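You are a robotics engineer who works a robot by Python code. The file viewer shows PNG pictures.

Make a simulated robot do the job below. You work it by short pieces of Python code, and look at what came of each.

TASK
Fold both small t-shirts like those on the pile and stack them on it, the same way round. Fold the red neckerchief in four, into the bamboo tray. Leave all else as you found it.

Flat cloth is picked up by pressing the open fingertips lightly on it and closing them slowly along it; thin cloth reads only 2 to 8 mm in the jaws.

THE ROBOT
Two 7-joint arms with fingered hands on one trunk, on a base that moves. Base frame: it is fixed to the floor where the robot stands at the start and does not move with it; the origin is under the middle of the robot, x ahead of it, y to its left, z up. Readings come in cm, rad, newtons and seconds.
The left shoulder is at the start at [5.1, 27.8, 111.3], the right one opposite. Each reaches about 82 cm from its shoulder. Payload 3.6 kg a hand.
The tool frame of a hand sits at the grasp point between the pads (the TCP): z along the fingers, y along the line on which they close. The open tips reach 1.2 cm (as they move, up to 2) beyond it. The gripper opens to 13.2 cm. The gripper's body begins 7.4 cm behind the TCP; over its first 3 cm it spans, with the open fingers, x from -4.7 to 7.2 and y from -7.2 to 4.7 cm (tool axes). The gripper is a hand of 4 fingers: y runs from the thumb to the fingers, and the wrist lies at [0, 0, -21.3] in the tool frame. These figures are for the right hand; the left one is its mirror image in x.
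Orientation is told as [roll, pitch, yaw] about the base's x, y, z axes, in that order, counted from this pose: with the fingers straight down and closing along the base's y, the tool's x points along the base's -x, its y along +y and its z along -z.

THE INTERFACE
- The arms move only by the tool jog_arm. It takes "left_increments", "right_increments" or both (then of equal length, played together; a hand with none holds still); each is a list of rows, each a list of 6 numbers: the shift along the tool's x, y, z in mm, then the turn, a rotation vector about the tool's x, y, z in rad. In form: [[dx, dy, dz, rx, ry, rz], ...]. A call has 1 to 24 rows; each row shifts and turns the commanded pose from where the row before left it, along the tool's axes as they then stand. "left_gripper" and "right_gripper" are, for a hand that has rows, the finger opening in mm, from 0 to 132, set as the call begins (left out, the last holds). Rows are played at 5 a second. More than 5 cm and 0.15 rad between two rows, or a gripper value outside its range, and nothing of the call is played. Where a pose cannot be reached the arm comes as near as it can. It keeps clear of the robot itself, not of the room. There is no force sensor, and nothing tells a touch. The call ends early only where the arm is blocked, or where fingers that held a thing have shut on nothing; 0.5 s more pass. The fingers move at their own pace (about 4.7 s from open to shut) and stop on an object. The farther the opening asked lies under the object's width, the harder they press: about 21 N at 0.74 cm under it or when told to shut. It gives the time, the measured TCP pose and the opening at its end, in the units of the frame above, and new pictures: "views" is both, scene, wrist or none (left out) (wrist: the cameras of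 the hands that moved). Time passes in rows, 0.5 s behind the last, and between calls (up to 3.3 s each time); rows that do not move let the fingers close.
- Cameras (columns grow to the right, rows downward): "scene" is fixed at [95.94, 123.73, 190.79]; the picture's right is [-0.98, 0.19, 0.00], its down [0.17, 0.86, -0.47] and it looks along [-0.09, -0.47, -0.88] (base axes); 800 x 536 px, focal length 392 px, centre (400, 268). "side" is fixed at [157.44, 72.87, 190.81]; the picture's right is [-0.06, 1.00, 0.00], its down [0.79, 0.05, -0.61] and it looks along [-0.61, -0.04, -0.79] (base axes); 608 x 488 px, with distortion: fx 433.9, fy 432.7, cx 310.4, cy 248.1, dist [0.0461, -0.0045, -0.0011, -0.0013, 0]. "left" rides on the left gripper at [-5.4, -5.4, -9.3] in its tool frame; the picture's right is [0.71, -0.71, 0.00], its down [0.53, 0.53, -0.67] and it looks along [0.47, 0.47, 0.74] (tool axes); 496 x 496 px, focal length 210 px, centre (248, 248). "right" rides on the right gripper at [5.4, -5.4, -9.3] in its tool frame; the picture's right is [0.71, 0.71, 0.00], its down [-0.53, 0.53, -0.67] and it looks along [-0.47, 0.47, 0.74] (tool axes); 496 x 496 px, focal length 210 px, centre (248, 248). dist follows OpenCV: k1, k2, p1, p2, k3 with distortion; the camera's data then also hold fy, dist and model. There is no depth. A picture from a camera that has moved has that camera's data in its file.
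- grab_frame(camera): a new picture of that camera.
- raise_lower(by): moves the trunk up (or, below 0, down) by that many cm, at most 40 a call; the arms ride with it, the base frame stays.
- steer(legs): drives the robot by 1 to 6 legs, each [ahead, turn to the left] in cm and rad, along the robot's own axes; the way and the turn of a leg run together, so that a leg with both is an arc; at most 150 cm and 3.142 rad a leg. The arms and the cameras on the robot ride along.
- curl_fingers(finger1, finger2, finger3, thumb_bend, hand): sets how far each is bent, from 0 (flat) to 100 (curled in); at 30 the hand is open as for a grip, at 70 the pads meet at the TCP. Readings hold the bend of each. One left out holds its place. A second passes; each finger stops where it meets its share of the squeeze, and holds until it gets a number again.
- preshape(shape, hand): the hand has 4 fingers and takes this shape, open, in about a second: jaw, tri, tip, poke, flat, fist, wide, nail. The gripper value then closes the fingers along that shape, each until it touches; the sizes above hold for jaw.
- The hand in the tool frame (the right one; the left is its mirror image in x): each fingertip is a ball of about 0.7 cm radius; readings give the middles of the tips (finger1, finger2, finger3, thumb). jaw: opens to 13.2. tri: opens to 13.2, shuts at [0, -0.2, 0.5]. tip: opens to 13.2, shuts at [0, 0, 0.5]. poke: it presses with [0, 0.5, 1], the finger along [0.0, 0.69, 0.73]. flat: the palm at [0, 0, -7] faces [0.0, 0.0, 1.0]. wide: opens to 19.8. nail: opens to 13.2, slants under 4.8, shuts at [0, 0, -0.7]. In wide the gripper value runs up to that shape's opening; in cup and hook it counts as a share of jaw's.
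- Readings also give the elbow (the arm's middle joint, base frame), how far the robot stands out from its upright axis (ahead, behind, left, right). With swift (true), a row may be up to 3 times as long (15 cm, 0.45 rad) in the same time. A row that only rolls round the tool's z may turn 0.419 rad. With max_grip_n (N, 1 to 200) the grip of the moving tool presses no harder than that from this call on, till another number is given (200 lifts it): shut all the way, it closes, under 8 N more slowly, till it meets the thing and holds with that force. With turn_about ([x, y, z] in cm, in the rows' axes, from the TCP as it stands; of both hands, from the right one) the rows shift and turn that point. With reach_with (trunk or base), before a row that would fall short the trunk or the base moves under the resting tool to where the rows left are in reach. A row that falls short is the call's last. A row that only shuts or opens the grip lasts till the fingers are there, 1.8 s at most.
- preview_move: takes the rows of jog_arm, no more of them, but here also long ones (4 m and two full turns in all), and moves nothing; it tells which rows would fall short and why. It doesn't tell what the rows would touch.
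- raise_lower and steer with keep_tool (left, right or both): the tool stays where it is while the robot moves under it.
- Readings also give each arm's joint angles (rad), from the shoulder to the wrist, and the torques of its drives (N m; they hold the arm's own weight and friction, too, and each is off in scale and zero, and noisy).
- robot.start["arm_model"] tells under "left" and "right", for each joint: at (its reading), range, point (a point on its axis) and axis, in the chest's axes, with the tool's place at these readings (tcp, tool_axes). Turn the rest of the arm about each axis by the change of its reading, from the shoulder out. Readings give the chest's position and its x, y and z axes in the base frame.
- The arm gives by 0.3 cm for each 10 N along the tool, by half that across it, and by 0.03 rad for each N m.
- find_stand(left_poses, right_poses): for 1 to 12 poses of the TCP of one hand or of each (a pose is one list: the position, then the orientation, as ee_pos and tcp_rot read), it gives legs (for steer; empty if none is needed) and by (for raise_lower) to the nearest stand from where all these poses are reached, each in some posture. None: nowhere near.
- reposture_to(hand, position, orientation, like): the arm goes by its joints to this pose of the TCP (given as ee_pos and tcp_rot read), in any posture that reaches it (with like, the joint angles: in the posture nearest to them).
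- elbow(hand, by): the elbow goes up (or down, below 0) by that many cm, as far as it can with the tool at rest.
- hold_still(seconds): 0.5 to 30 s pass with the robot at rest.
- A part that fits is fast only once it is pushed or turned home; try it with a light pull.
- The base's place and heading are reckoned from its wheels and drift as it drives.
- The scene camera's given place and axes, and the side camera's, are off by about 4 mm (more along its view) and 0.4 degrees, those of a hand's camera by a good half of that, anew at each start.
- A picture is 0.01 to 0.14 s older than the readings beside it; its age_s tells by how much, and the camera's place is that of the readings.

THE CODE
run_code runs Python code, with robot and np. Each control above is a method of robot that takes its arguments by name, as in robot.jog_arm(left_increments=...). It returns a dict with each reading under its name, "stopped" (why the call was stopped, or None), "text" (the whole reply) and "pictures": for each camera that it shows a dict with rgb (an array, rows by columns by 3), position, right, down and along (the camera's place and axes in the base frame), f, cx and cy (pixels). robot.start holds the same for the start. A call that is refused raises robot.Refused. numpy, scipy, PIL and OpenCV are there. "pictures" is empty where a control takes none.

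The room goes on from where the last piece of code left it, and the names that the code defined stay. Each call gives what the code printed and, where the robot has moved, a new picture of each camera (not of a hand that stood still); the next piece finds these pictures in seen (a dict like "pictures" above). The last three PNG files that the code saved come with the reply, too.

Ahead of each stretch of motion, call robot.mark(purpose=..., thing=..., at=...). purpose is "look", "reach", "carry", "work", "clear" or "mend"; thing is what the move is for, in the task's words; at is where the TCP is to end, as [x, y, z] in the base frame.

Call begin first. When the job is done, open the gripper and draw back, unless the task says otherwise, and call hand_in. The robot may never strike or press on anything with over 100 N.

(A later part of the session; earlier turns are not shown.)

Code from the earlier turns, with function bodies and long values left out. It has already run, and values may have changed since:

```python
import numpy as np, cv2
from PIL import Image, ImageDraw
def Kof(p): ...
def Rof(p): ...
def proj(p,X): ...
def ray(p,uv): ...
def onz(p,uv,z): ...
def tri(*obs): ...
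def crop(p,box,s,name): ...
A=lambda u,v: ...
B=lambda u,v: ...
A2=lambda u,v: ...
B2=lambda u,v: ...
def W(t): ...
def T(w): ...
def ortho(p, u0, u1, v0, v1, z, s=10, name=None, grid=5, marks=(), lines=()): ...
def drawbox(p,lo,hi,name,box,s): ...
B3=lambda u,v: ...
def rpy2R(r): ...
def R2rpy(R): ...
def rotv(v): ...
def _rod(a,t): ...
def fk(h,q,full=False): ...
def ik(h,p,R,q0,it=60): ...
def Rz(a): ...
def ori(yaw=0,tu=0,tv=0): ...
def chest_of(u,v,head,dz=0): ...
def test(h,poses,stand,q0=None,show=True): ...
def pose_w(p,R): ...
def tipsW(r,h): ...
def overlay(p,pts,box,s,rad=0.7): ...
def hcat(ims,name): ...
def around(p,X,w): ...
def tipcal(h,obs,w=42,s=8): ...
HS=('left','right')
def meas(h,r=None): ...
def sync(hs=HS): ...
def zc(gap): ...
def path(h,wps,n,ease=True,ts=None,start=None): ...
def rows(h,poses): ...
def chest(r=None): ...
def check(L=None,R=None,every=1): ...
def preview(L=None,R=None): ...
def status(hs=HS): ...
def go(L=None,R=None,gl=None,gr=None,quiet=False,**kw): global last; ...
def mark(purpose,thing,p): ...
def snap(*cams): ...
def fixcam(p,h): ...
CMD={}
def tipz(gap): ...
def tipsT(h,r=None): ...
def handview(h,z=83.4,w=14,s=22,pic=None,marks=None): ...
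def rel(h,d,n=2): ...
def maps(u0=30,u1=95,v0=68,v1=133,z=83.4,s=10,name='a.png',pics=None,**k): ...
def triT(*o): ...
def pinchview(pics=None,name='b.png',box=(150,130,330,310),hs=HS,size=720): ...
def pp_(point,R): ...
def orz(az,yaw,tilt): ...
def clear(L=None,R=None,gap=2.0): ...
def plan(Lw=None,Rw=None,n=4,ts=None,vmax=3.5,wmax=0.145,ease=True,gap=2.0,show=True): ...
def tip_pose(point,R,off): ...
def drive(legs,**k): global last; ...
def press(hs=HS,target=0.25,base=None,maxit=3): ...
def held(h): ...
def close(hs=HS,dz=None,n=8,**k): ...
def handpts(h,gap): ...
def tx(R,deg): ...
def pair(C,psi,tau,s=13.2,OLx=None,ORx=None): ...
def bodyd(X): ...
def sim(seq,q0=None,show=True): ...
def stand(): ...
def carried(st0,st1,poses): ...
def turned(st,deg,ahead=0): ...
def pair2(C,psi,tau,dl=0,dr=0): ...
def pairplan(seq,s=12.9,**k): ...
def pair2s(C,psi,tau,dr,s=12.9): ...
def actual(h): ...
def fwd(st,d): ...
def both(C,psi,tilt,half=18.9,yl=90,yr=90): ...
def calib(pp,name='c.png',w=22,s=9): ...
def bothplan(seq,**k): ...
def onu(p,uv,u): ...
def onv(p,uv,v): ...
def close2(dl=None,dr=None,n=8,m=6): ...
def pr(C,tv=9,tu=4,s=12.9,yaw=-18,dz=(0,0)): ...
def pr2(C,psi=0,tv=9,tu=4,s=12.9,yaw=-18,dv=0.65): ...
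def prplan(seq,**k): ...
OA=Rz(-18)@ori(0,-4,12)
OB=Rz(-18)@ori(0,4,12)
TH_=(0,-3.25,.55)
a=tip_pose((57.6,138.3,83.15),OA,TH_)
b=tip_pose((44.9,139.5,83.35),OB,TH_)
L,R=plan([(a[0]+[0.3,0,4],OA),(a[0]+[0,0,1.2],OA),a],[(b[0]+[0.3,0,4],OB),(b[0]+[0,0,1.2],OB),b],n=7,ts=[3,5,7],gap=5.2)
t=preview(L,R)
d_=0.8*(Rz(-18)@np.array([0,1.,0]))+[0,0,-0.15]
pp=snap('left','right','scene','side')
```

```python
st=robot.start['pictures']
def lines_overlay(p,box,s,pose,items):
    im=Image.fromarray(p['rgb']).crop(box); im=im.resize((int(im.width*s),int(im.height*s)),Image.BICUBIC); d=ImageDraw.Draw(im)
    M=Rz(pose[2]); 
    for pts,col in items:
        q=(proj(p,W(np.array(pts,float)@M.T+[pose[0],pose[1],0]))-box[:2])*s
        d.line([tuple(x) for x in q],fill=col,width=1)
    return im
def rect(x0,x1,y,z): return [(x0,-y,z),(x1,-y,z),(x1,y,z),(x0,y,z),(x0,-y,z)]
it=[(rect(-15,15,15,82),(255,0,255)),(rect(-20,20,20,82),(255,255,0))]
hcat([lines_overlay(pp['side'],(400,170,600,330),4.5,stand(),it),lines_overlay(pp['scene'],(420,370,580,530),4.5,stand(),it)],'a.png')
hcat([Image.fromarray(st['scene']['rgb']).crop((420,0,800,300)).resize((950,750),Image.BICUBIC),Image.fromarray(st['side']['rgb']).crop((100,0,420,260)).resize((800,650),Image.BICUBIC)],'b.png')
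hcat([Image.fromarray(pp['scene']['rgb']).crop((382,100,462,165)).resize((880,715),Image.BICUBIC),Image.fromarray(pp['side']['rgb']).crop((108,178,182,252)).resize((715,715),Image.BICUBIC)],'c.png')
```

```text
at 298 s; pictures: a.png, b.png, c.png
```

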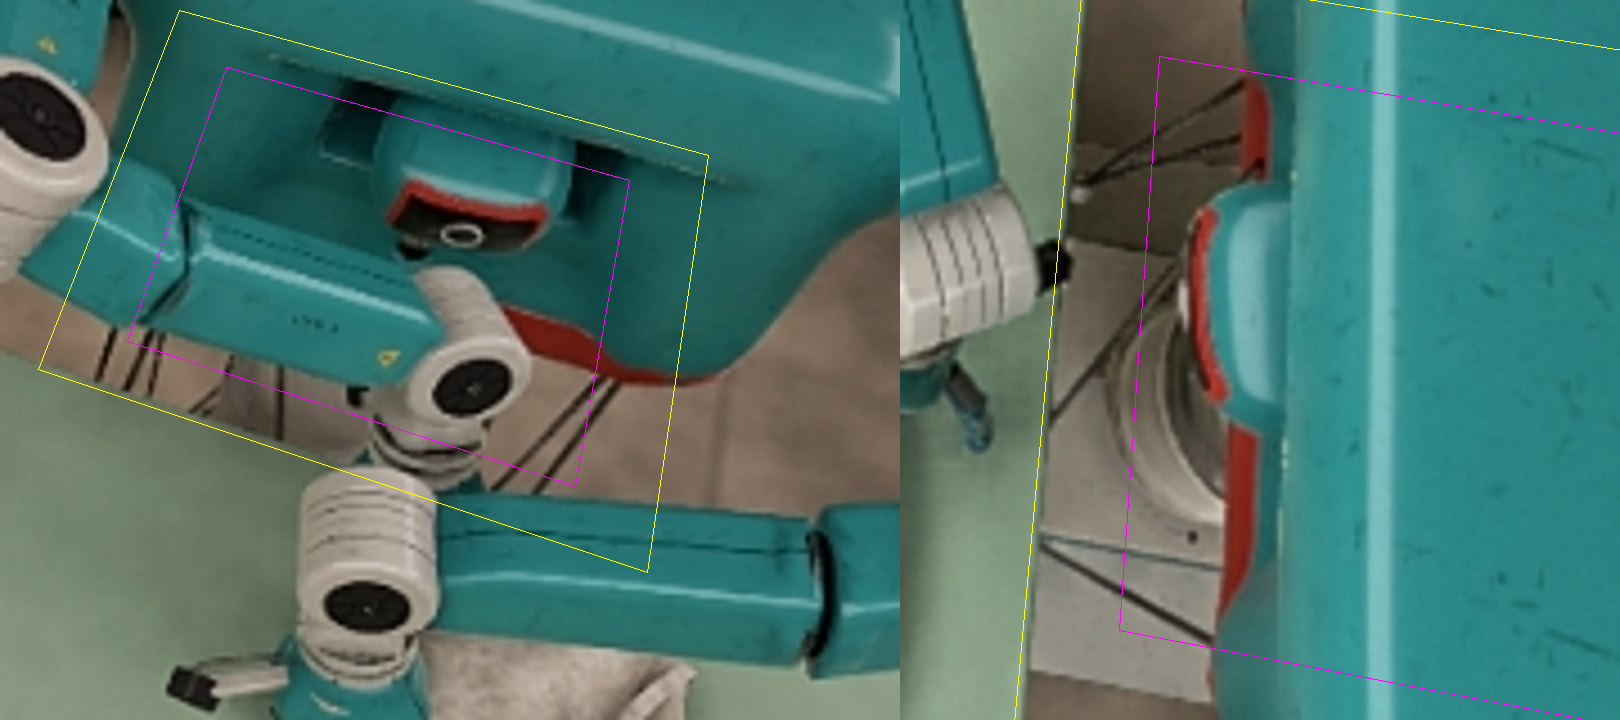

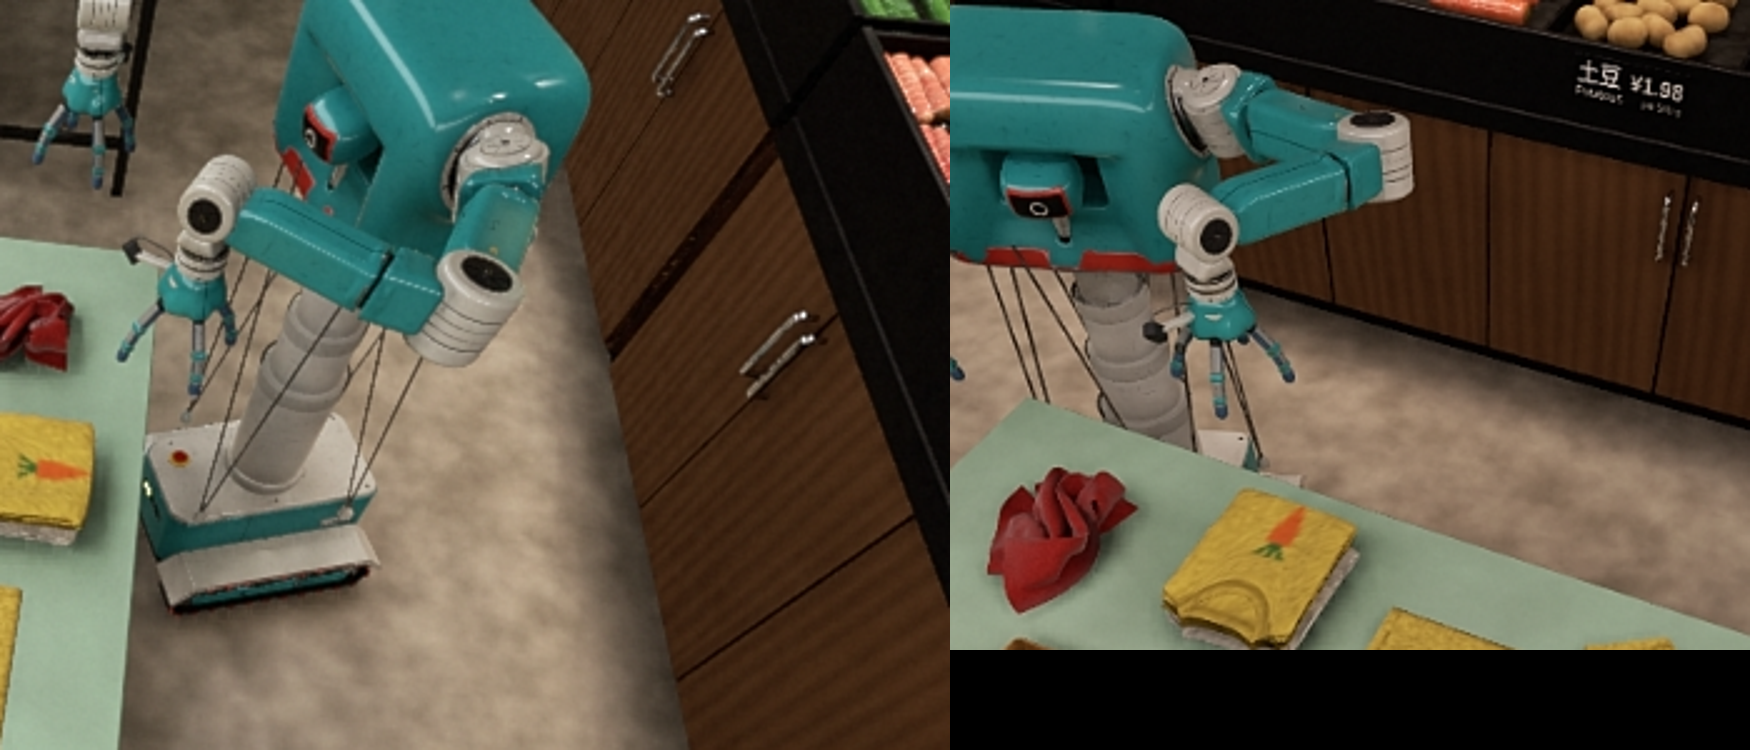

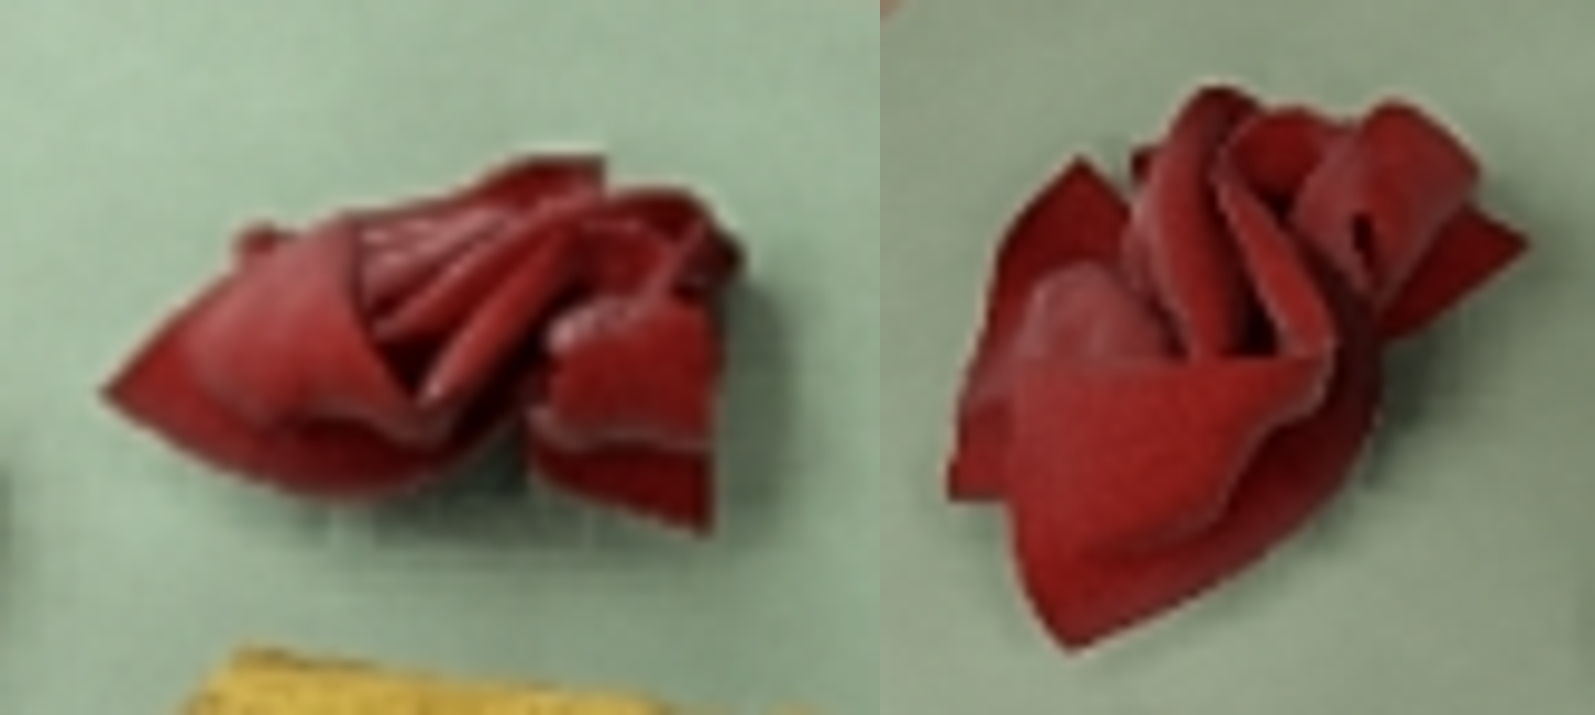

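```python
PA={h:CMD[h][0]+CMD[h][1]@actual(h) for h in HS}; C0=(PA['left']+PA['right'])/2; print(PA,C0)
G0={h:(CMD[h][0]-C0,CMD[h][1].copy()) for h in HS}
def rig(C,psi,tau,tau0=-12):
    M=Rz(psi)@rotv([-np.radians(tau-tau0),0,0]); C=np.array(C,float)
    return tuple((C+M@G0[h][0],M@G0[h][1]) for h in HS)
def rigplan(seq,**k):
    P_=[rig(*a) for a in seq]; return plan([p[0] for p in P_],[p[1] for p in P_],**k)
s0=stand(); print(np.round(s0,1))
L,R=rigplan([((52.8,144.5,91),0,-8),((54,145,103),12,5),((56,142,111),55,22),((57,139,114),90,32)],gap=0)
s1=turned(fwd(turned(fwd(s0,-19),-89.6),76),90); print(np.round(s1,1))
c1=carried(s0,s1,[L[-1],R[-1]]); print([c[0].round(1) for c in c1])
PT=91.5
seq=[(s0,CMD['left'],CMD['right']),(s0,*rig((54,145,103),12,5)),(s0,L[-1],R[-1])]
q=sim(seq)
seq=[(s1,*c1)]+[(s1,*rig(c,90,t)) for c,t in (((55,62.5,114),48),((67,62.5,PT+15.5),55),((61,62.5,PT+15),55),((54,62.5,PT+12),55),((48.5,62.5,PT+7),55),((43.7,62.5,PT+2.4),55),((40,62.5,PT+2.4),55))]
q=sim(seq,q0=q)
t=preview(L,R)
```

```text
{'left': array([ 58.93924394, 142.46823984,  83.81919567]), 'right': array([ 46.28284979, 143.87843991,  83.99943047])} [ 52.61104687 143.17333988  83.90931307]
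[ 1.510e+01  1.382e+02 -4.000e-01  1.000e-01]
rows 21
left ik err max 0.01 qmin [ 1.6   0.4  -1.47  1.48 -1.57  1.5  -0.49] qmax [ 2.08  0.92 -1.13  1.92 -1.32  1.64  1.24] step 2.8 cm 0.140 rad
right ik err max 0.00 qmin [ 1.79  0.33 -1.6   1.67  1.41 -1.71 -1.23] qmax [ 2.16  0.85 -1.17  2.02  1.9  -1.11  0.77] step 2.8 cm 0.134 rad
left tips>table 1.52  rest>table 1.29 (row 0 pt 7) pile 59.1 tray 65.0
right tips>table 1.52  rest>table 1.23 (row 0 pt 6) pile 54.0 tray 62.9
hands apart 0.6 (np.int64(1), np.int64(8), np.int64(9))
[-3.9 62.3 -0.   0.1]
[array([ 38.6,  69.6, 115.1]), array([ 37.6,  56.8, 114.3])]
[ 15. 138.  -0.   0.] l e0.0 body17.0 [ 1.8  0.7 -1.2  1.6 -1.3  1.6 -0.4] | r e0.0 body3.9 [ 2.1  0.3 -1.4  1.7  1.9 -1.5  0.3] arms 4.7
[ 15. 138.  -0.   0.] l e0.0 body15.4 [ 2.1  0.8 -1.2  1.9 -1.5  1.6  1.3] | r e0.0 body5.9 [ 2.1  0.9 -1.2  2.   1.6 -1.5 -1.2] arms 1.8
[-4. 62. -0.  0.] l e0.0 body16.0 [ 2.   0.7 -1.4  1.5 -1.9  1.4  1. ] | r e0.0 body14.8 [ 1.9  0.8 -1.3  1.7  1.2 -1.3 -1.5] arms 4.8
[-4. 62. -0.  0.] l e0.0 body18.4 [ 1.8  0.5 -1.5  1.1 -2.1  1.1  0.9] | r e0.0 body19.3 [ 1.8  0.6 -1.4  1.3  0.9 -1.  -1.6] arms 4.8
[-4. 62. -0.  0.] l e0.0 body18.6 [ 1.9  0.6 -1.5  1.5 -2.2  1.2  1.1] | r e0.0 body20.2 [ 1.8  0.7 -1.4  1.6  0.9 -1.1 -1.4] arms 4.8
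[-4. 62. -0.  0.] l e0.0 body18.1 [ 1.8  0.7 -1.5  1.8 -2.3  1.4  1.3] | r e0.0 body18.3 [ 1.8  0.8 -1.4  1.9  0.8 -1.3 -1.2] arms 4.8
[-4. 62. -0.  0.] l e0.0 body12.9 [ 1.8  0.7 -1.5  2.  -2.4  1.5  1.5] | r e0.0 body11.7 [ 1.7  0.8 -1.5  2.1  0.6 -1.4 -1. ] arms 4.8
[-4. 62. -0.  0.] l e0.0 body7.1 [ 1.7  0.6 -1.6  2.2 -2.5  1.6  1.7] | r e0.0 body6.4 [ 1.6  0.7 -1.6  2.2  0.5 -1.5 -0.9] arms 4.8
[-4. 62. -0.  0.] l e0.0 body3.5 [ 1.7  0.6 -1.6  2.3 -2.4  1.7  1.8] | r e0.0 body2.9 [ 1.6  0.7 -1.6  2.4  0.5 -1.7 -0.8] arms 4.8
every row is in reach
left fingertips at the last pose, as now bent (base frame): [[108.2, 124.8, 115.5], [103.1, 119.4, 113.5], [98.9, 112.2, 113.2], [104.1, 118.5, 114.5]]
right fingertips at the last pose, as now bent (base frame): [[94.8, 100.1, 111.3], [97.6, 107.1, 112.5], [102.4, 113.0, 115.6], [98.7, 106.2, 113.3]]
at 298 s; pictures: scene, side
```

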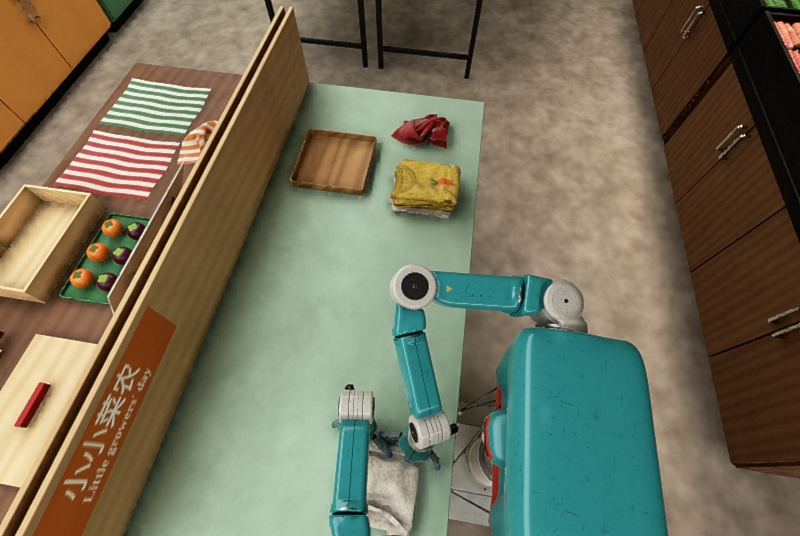

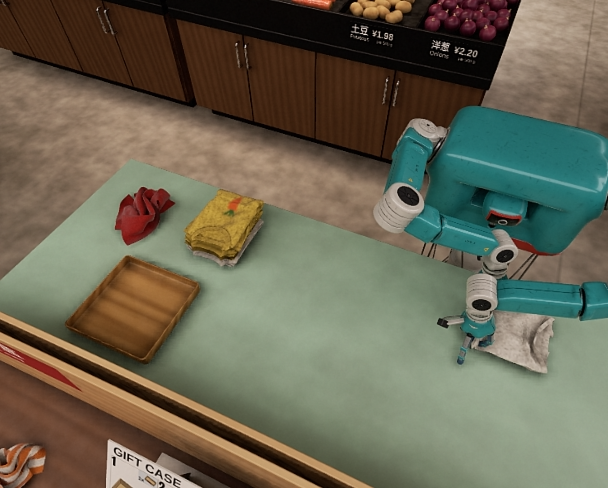

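```python
mark('carry','white t-shirt',(43.7,69,94))
go(L,R); print({h:held(h) for h in HS})
pp=snap('left','right','scene','side')
hcat([Image.fromarray(pp['scene']['rgb']).crop((270,380,440,536)).resize((765,702),Image.BICUBIC),Image.fromarray(pp['side']['rgb']).crop((450,220,608,376)).resize((711,702),Image.BICUBIC)],'a.png')
```

```text
left at [ 57.61 145.25 115.12] err [-0.06  0.    0.06] rot [0.001 0.    0.001] gap 0.32 tips [-0.03  1.23  0.63] [-0.02 -0.4   0.55] tq [8.08, 2.19, 5.33, -1.91]
right at [ 56.58 132.42 114.41] err [-0.05 -0.    0.06] rot [ 0.     0.003 -0.001] gap 0.4 tips [-0.09  1.45  0.52] [ 0.03 -0.2   0.55] tq [12.25, 1.97, 4.53, -3.05]
{'left': (np.float64(1.63), np.float64(0.08)), 'right': (np.float64(1.65), np.float64(-0.03))}
at 304 s; pictures: scene, right, left, side, a.png
```

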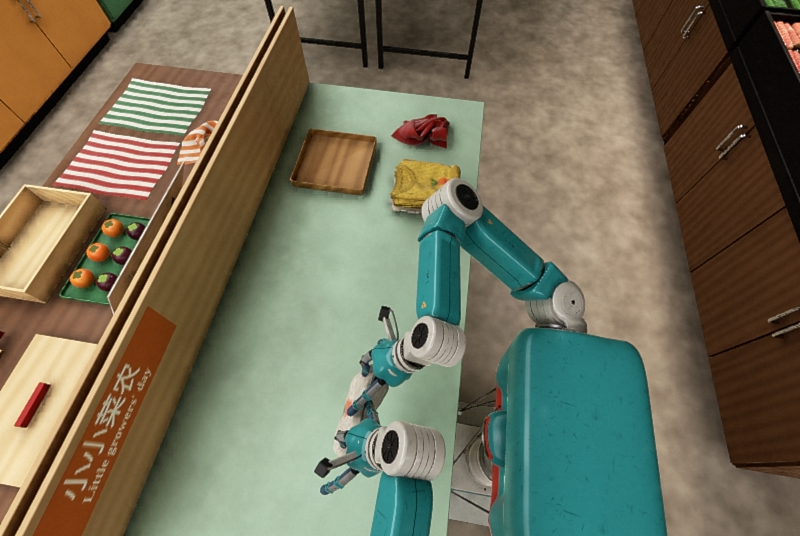

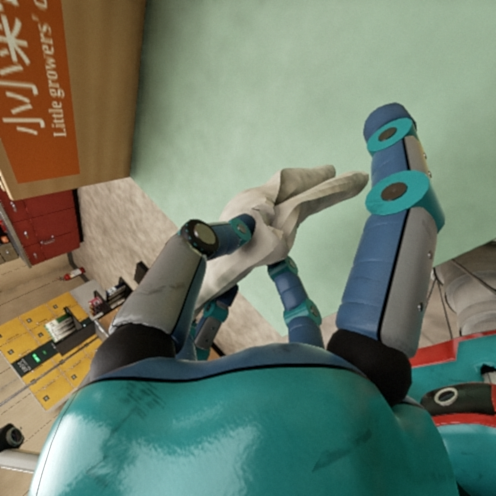

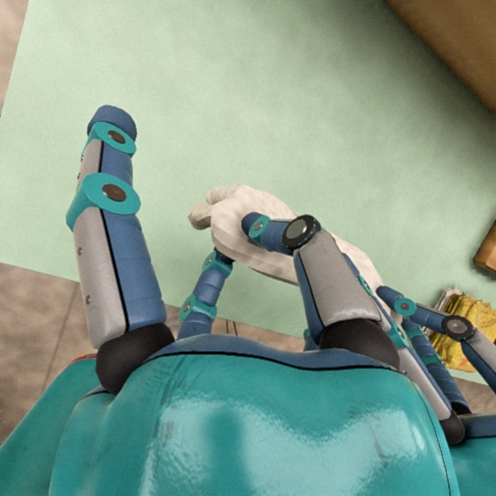

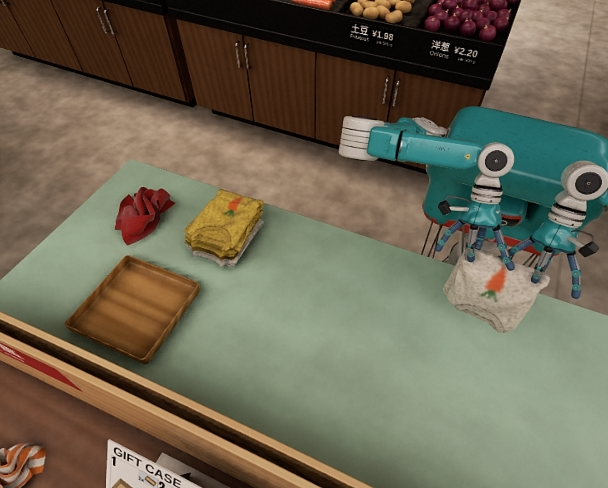

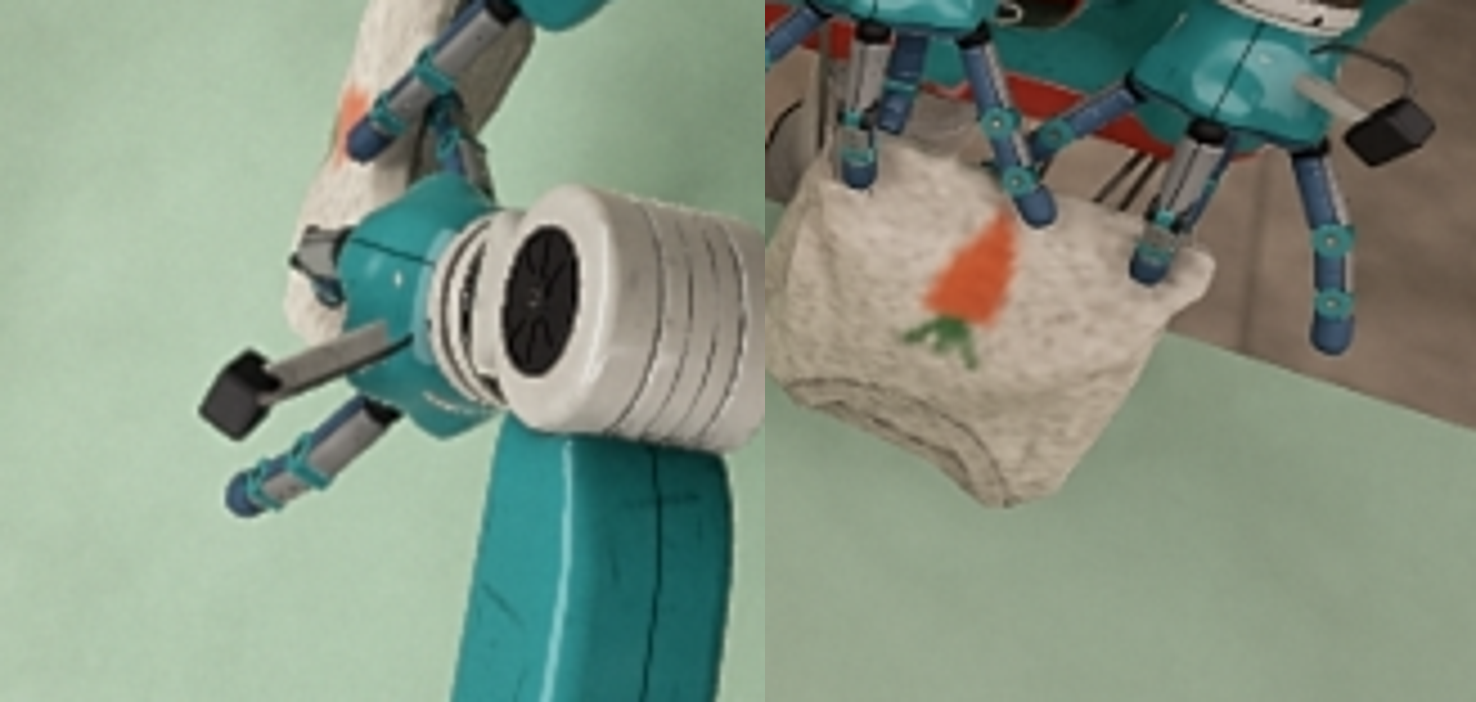

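```python
drive([[-19,0],[0,float(np.radians(-88.5))],[74,0]])
print(np.round(stand(),1),{h:held(h) for h in HS})
pp=snap('left','right','scene','side'); calib(pp,'a.png',w=30,s=6.5)
```

```text
base [ 2.3 65.3] head -88.0 None chest z 109.66
left [ 12.71  21.01 115.18]
right [ -1.11  21.79 114.39]
[  3.5  63.6 -88.    0.1] {'left': (np.float64(1.61), np.float64(0.0)), 'right': (np.float64(1.65), np.float64(-0.03))}
at 315 s; pictures: scene, right, left, side, a.png
```

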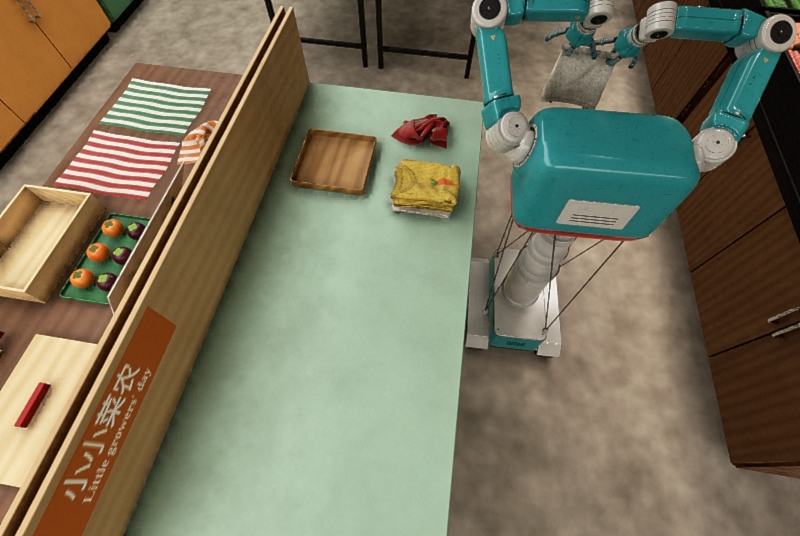

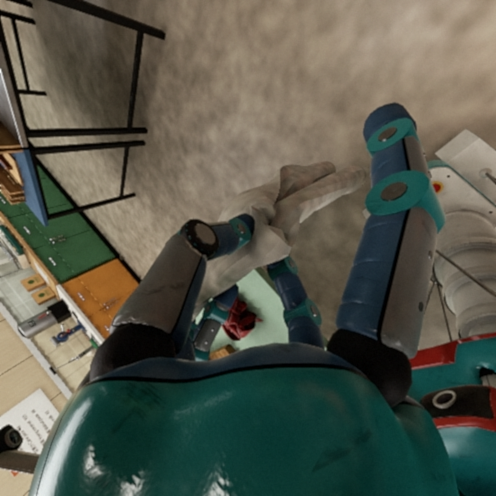

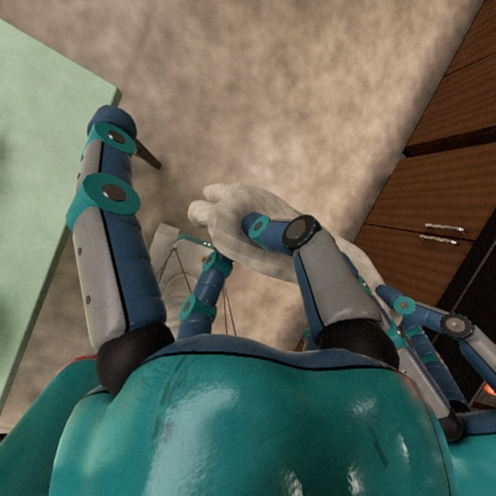

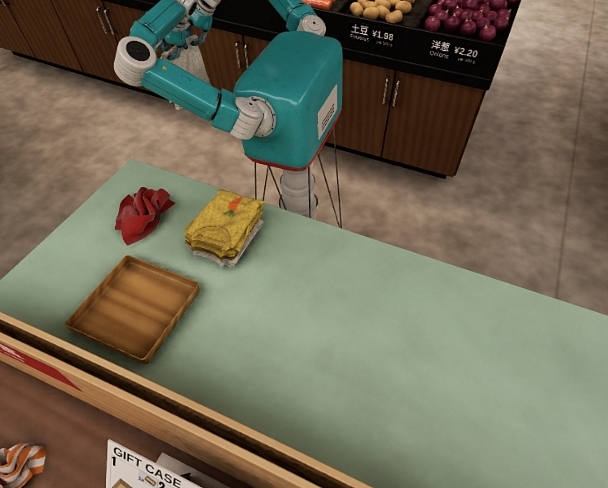

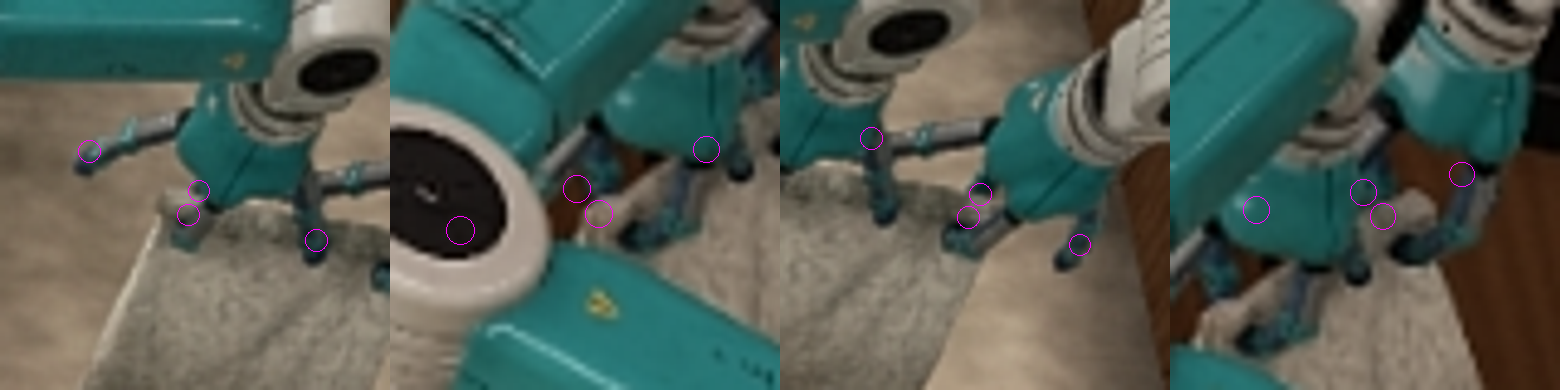

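```python
drive([[-4.5,float(np.radians(86))]])
print(np.round(stand(),1),{h:held(h) for h in HS})
pp=snap('left','right','scene','side'); calib(pp,'a.png',w=30,s=6.5)
hcat([ortho(fixcam(pp['left'],'left'),30,110,30,110,83,9),ortho(fixcam(pp['right'],'right'),30,110,5,85,83,9)],'b.png')
for h in HS: print(h,tipsT(h).round(2))
```

```text
base [-1. 61.] head 3.5 None chest z 109.68
left [ 42.98  69.89 115.08]
right [ 42.96  57.1  114.23]
[ 0.2 59.3  3.5  0.1] {'left': (np.float64(1.62), np.float64(0.2)), 'right': (np.float64(1.65), np.float64(-0.03))}
left [[ 44.63  77.24 115.98]
 [ 42.22  70.17 113.93]
 [ 41.56  61.97 113.7 ]
 [ 43.48  69.84 114.91]]
right [[ 42.35  49.98 111.94]
 [ 42.03  57.61 113.1 ]
 [ 43.86  65.04 116.36]
 [ 43.42  57.11 113.87]]
at 322 s; pictures: scene, right, left, side, a.png, b.png
```

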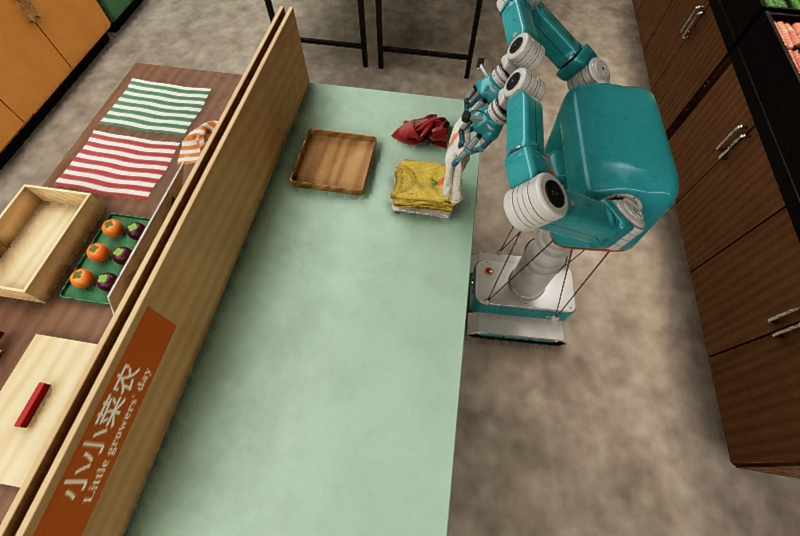

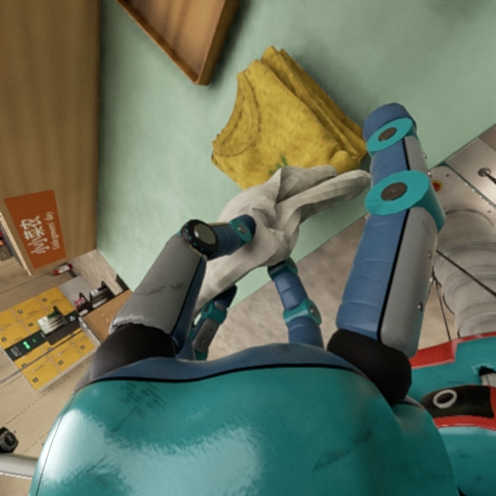

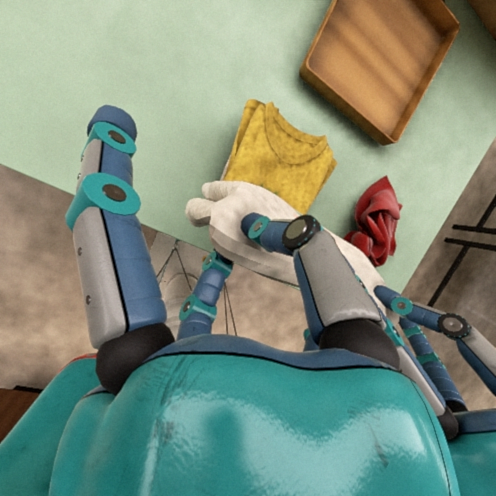

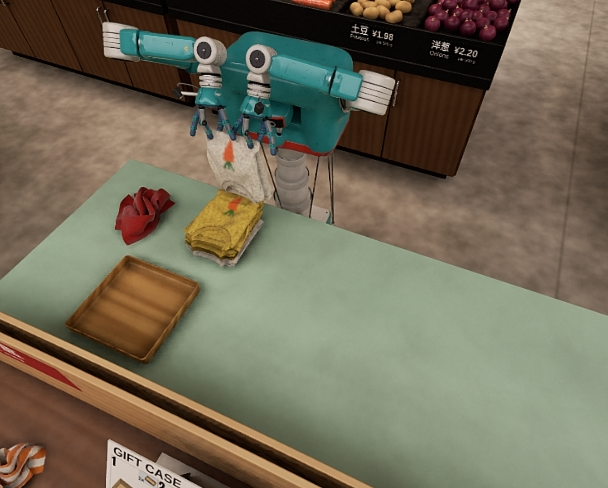

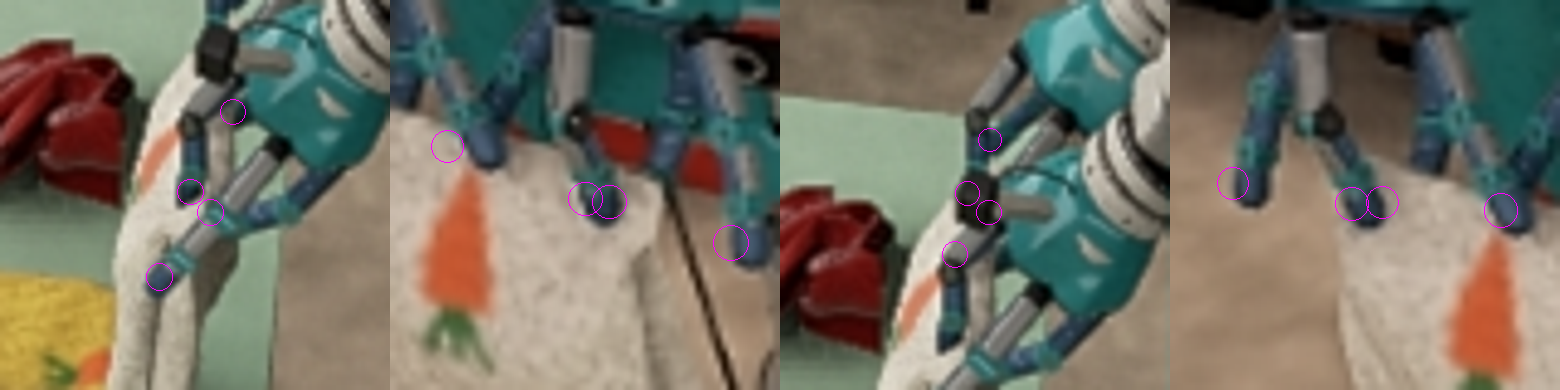

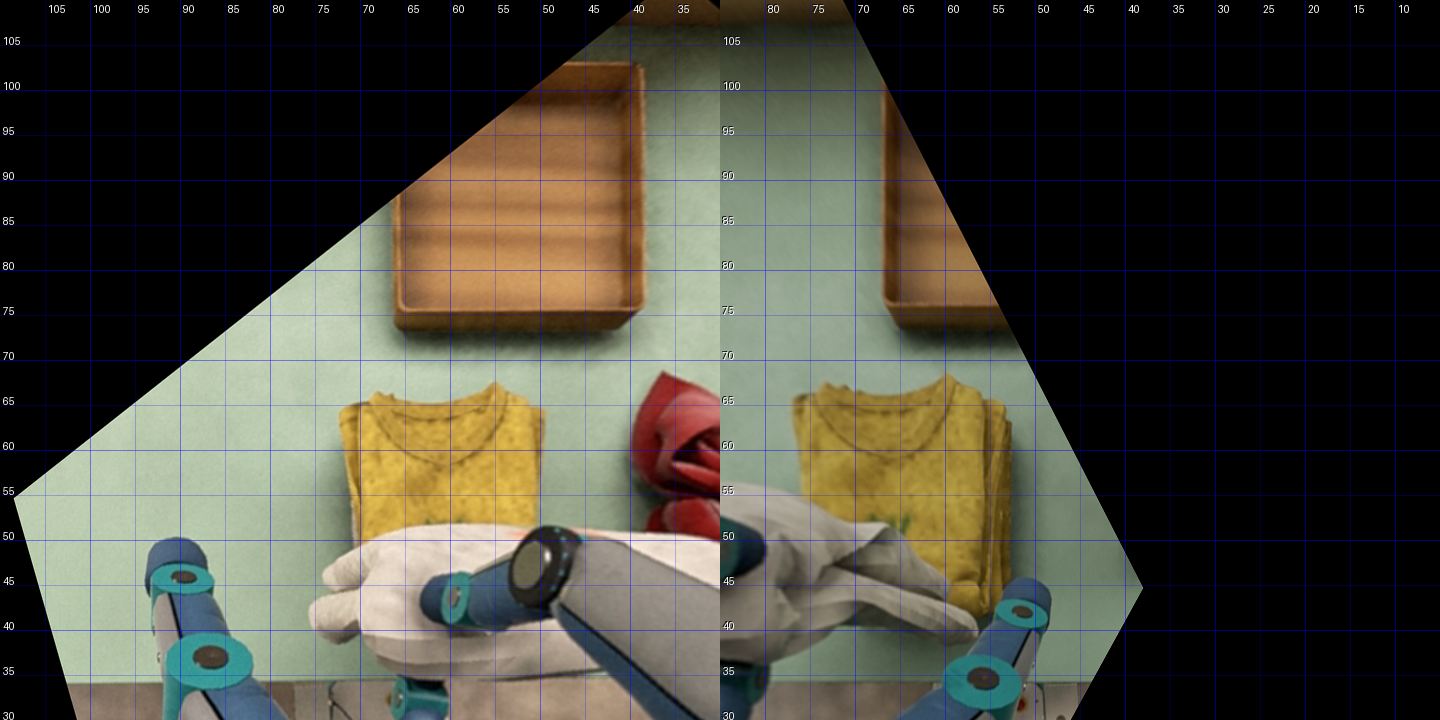

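```python
def gridcrop(p,box,s,step=10):
    im=Image.fromarray(p['rgb']).crop(box); im=im.resize((int(im.width*s),int(im.height*s)),Image.BICUBIC); d=ImageDraw.Draw(im,'RGBA')
    for x in range(int(np.ceil(box[0]/step))*step,box[2],step):
        d.line([((x-box[0])*s,0),((x-box[0])*s,im.height)],fill=(0,0,255,50)); d.text(((x-box[0])*s+2,2),str(x),fill=(0,0,0,255))
    for y in range(int(np.ceil(box[1]/step))*step,box[3],step):
        d.line([(0,(y-box[1])*s),(im.width,(y-box[1])*s)],fill=(0,0,255,50)); d.text((2,(y-box[1])*s+2),str(y),fill=(0,0,0,255))
    return im
hcat([gridcrop(pp['left'],(180,85,350,235),5),gridcrop(pp['right'],(200,35,380,205),4.5)],'a.png')
hcat([ortho(fixcam(pp['left'],'left'),38,72,48,78,91.3,16),ortho(fixcam(pp['right'],'right'),38,72,48,78,91.3,16),ortho(pp['scene'],38,72,48,78,91.3,16)],'b.png')
hcat([gridcrop(pp['left'],(330,165,420,275),7),gridcrop(pp['side'],(190,110,300,215),7)],'c.png')
ppile=pp
```

```text
at 322 s; pictures: a.png, b.png, c.png
```

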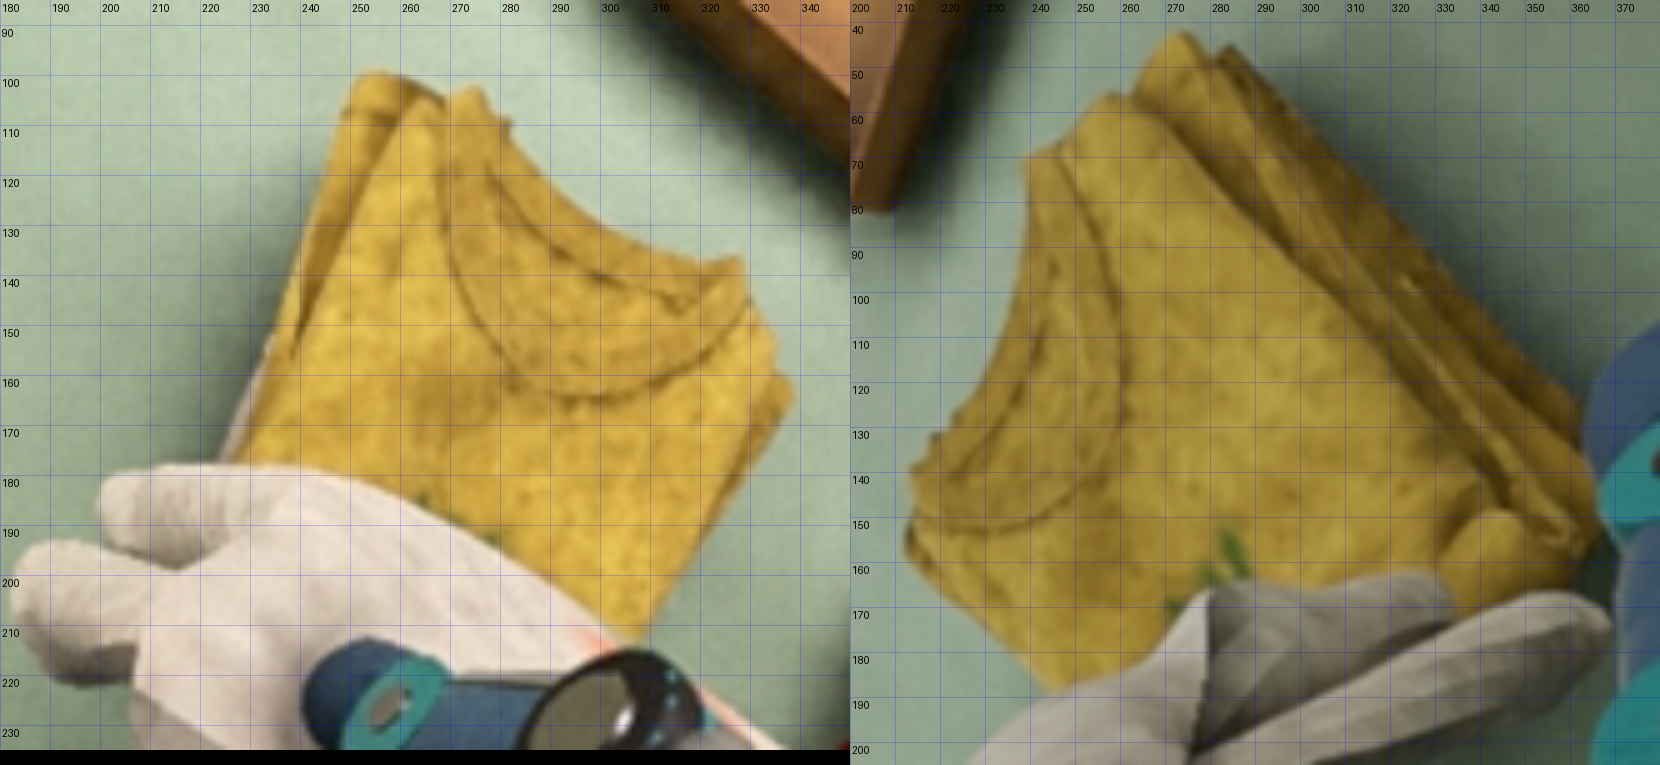

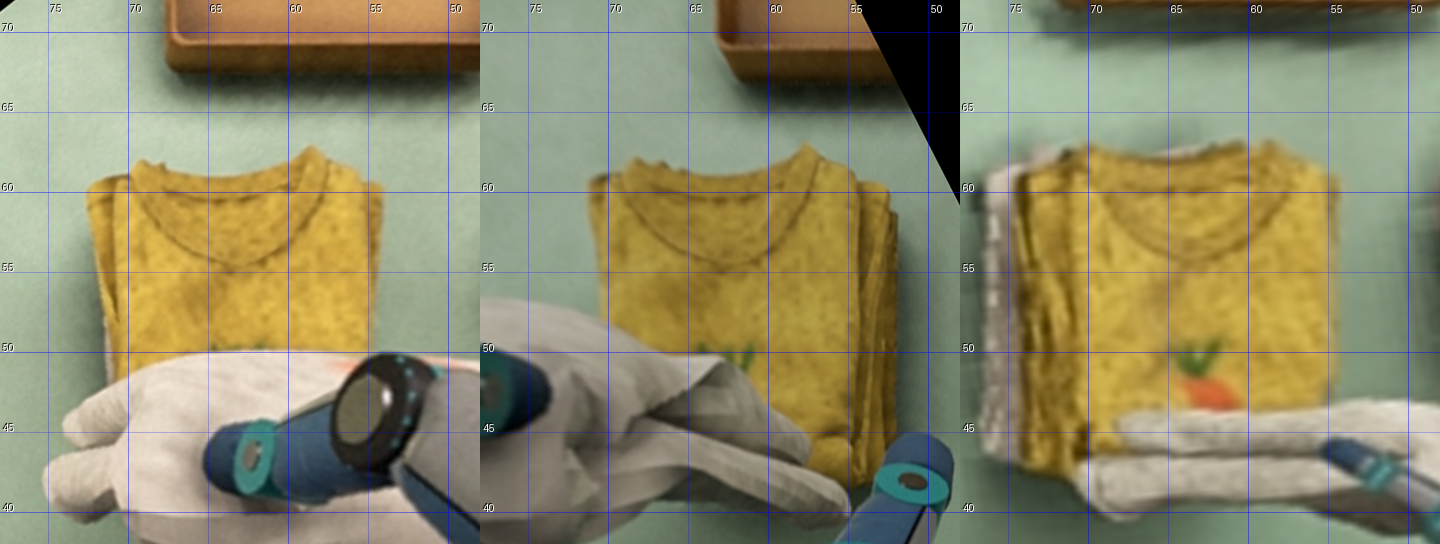

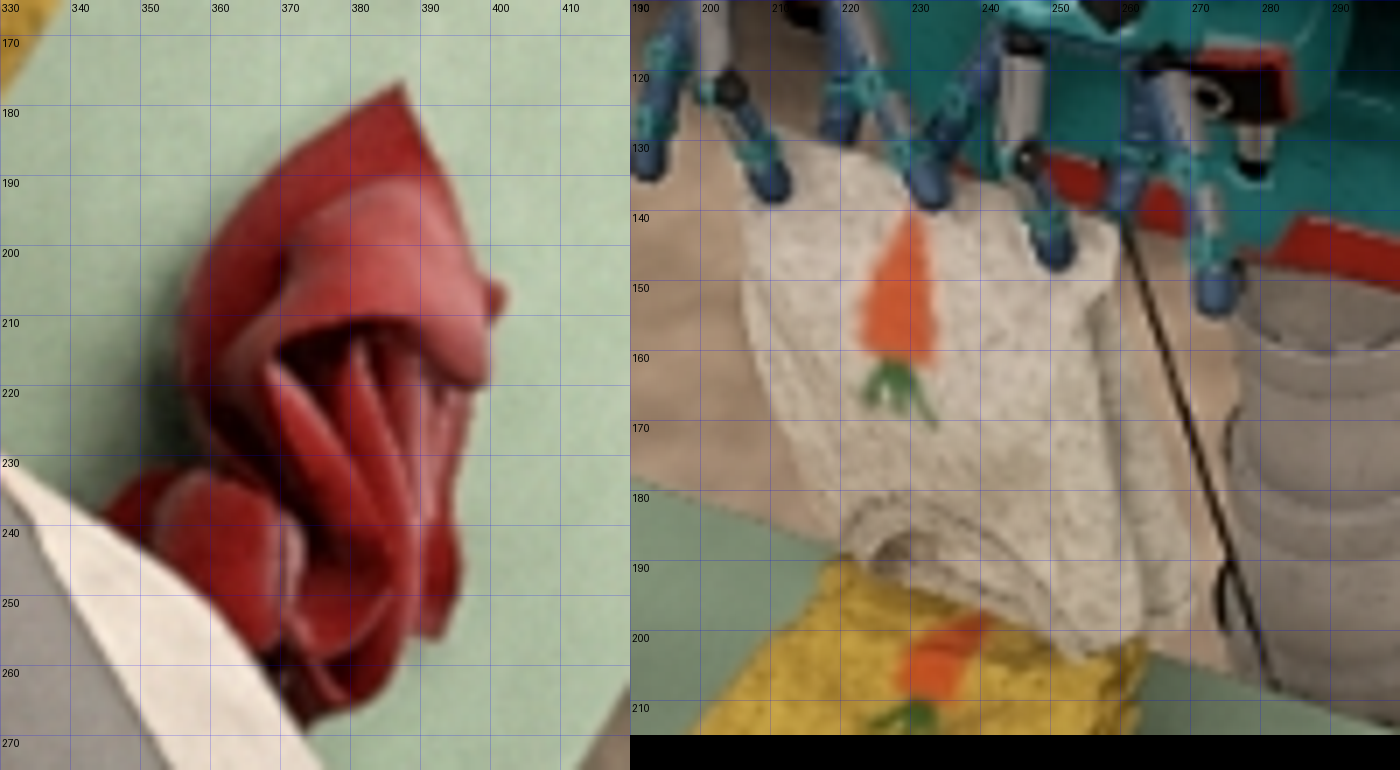

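```python
FL,FR=fixcam(pp['left'],'left'),fixcam(pp['right'],'right')
print(triT((FL,(326.5,136.5)),(FR,(238.5,69.5))),triT((FL,(274.5,102.5)),(FR,(213,138.5))),triT((FL,(264.5,184)),(FR,(271,169))))
print('tray corner',triT((FL,(388,143)),(FR,(201,83))))
print('neck pts',onu(pp['side'],(254,204),44.5).round(1),onu(pp['side'],(223,191),44.5).round(1),'hem corner',onu(pp['side'],(268,197),41.5).round(1))
PA={h:CMD[h][0]+CMD[h][1]@actual(h) for h in HS}; print(PA)
AC={h:actual(h) for h in HS}
def rig2(C,tau,off=(0,0,0),psi=90,s=12.75):
    C=np.array(C,float); M=Rz(psi)@rotv([-np.radians(tau+12),0,0]); out=[]
    for h,k in zip(HS,(1,-1)):
        Rm=M@G0[h][1]; out.append((C+k*0.5*(Rz(psi)@np.array([s,0,0])+np.array(off,float))-Rm@AC[h],Rm))
    return tuple(out)
def rig2plan(seq,**k):
    P_=[rig2(*a) for a in seq]; return plan([p[0] for p in P_],[p[1] for p in P_],**k)
PT=90.8; VC=63.0
seq=[((56,VC,113),44,(0.4,0,1.2)),((67,VC,PT+16),55,(0,0,1.4))]
L,R=rig2plan(seq,gap=0); t=preview(L,R)
s0=stand()
q=sim([(s0,CMD['left'],CMD['right'])]+[(s0,*rig2(*a)) for a in seq+[((61,VC,PT+15),55,(0,0,1.4)),((54,VC,PT+12),52,(-.7,0,1.1)),((48.5,VC,PT+7),48,(-1.2,0,.6)),((43.7,VC,PT+2.4),45,(-1.4,0,0)),((40.5,VC,PT+2.4),35,(-1.4,0,0))]])
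```

```text
(array([63.97, 57.97, 89.58]), [0.25, 0.25]) (array([63.01, 69.09, 89.69]), [0.23, 0.23]) (array([50.6 , 64.5 , 90.49]), [0.04, 0.04])
tray corner (array([ 58.28,  57.38, 104.4 ]), [0.68, 0.68])
neck pts [44.5 69.5 92.6] [44.5 58.8 93.9] hem corner [41.5 73.  94.3]
{'left': array([ 42.8518422 ,  70.00177188, 114.42197921]), 'right': array([ 42.72534134,  57.3604824 , 113.48580791])}
rows 9
left ik err max 0.00 qmin [ 1.84  0.62 -1.45  1.4  -2.17  1.15  0.97] qmax [ 2.07  0.83 -1.24  1.89 -1.56  1.62  1.21] step 3.3 cm 0.058 rad
right ik err max 0.00 qmin [ 1.78  0.7  -1.45  1.54  0.86 -1.51 -1.4 ] qmax [ 2.02  0.85 -1.21  1.98  1.52 -1.12 -1.26] step 3.4 cm 0.059 rad
left tips>table 23.88  rest>table 22.52 (row 8 pt 6) pile 13.4 tray 19.0
right tips>table 22.36  rest>table 20.48 (row 8 pt 6) pile 12.5 tray 17.0
hands apart 0.8 (np.int64(0), np.int64(8), np.int64(9))
every row is in reach
left fingertips at the last pose, as now bent (base frame): [[89.9, 50.3, 109.5], [85.8, 44.5, 106.5], [81.8, 37.3, 105.7], [86.3, 43.8, 107.9]]
right fingertips at the last pose, as now bent (base frame): [[78.9, 24.6, 103.6], [81.3, 31.8, 104.9], [84.7, 38.4, 108.8], [82.0, 31.0, 106.1]]
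[ 0. 59.  3.  0.] l e0.0 body16.2 [ 2.   0.8 -1.3  1.6 -1.8  1.4  1. ] | r e0.0 body15.1 [ 2.   0.8 -1.3  1.8  1.2 -1.4 -1.4] arms 4.7
[ 0. 59.  3.  0.] l e0.0 body18.7 [ 1.8  0.6 -1.4  1.4 -2.2  1.1  1. ] | r e0.0 body18.3 [ 1.8  0.7 -1.5  1.5  0.9 -1.1 -1.4] arms 4.8
[ 0. 59.  3.  0.] l e0.0 body19.2 [ 1.8  0.7 -1.4  1.7 -2.2  1.3  1.2] | r e0.0 body19.1 [ 1.8  0.7 -1.4  1.8  0.8 -1.3 -1.2] arms 4.9
[ 0. 59.  3.  0.] l e0.0 body16.6 [ 1.8  0.8 -1.4  2.  -2.2  1.4  1.3] | r e0.0 body15.5 [ 1.8  0.8 -1.4  2.   0.8 -1.4 -1.1] arms 4.8
[ 0. 59.  3.  0.] l e0.0 body10.8 [ 1.8  0.8 -1.5  2.2 -2.2  1.5  1.5] | r e0.0 body10.1 [ 1.7  0.7 -1.5  2.2  0.8 -1.5 -0.9] arms 4.8
[ 0. 59.  3.  0.] l e0.0 body5.6 [ 1.7  0.7 -1.5  2.3 -2.3  1.6  1.7] | r e0.0 body5.3 [ 1.7  0.7 -1.5  2.3  0.8 -1.6 -0.8] arms 4.8
[ 0. 59.  3.  0.] l e0.0 body5.7 [ 1.7  0.7 -1.5  2.3 -2.1  1.5  1.6] | r e0.0 body5.3 [ 1.7  0.7 -1.4  2.3  1.  -1.5 -0.8] arms 4.8
at 323 s; pictures: scene, side
```

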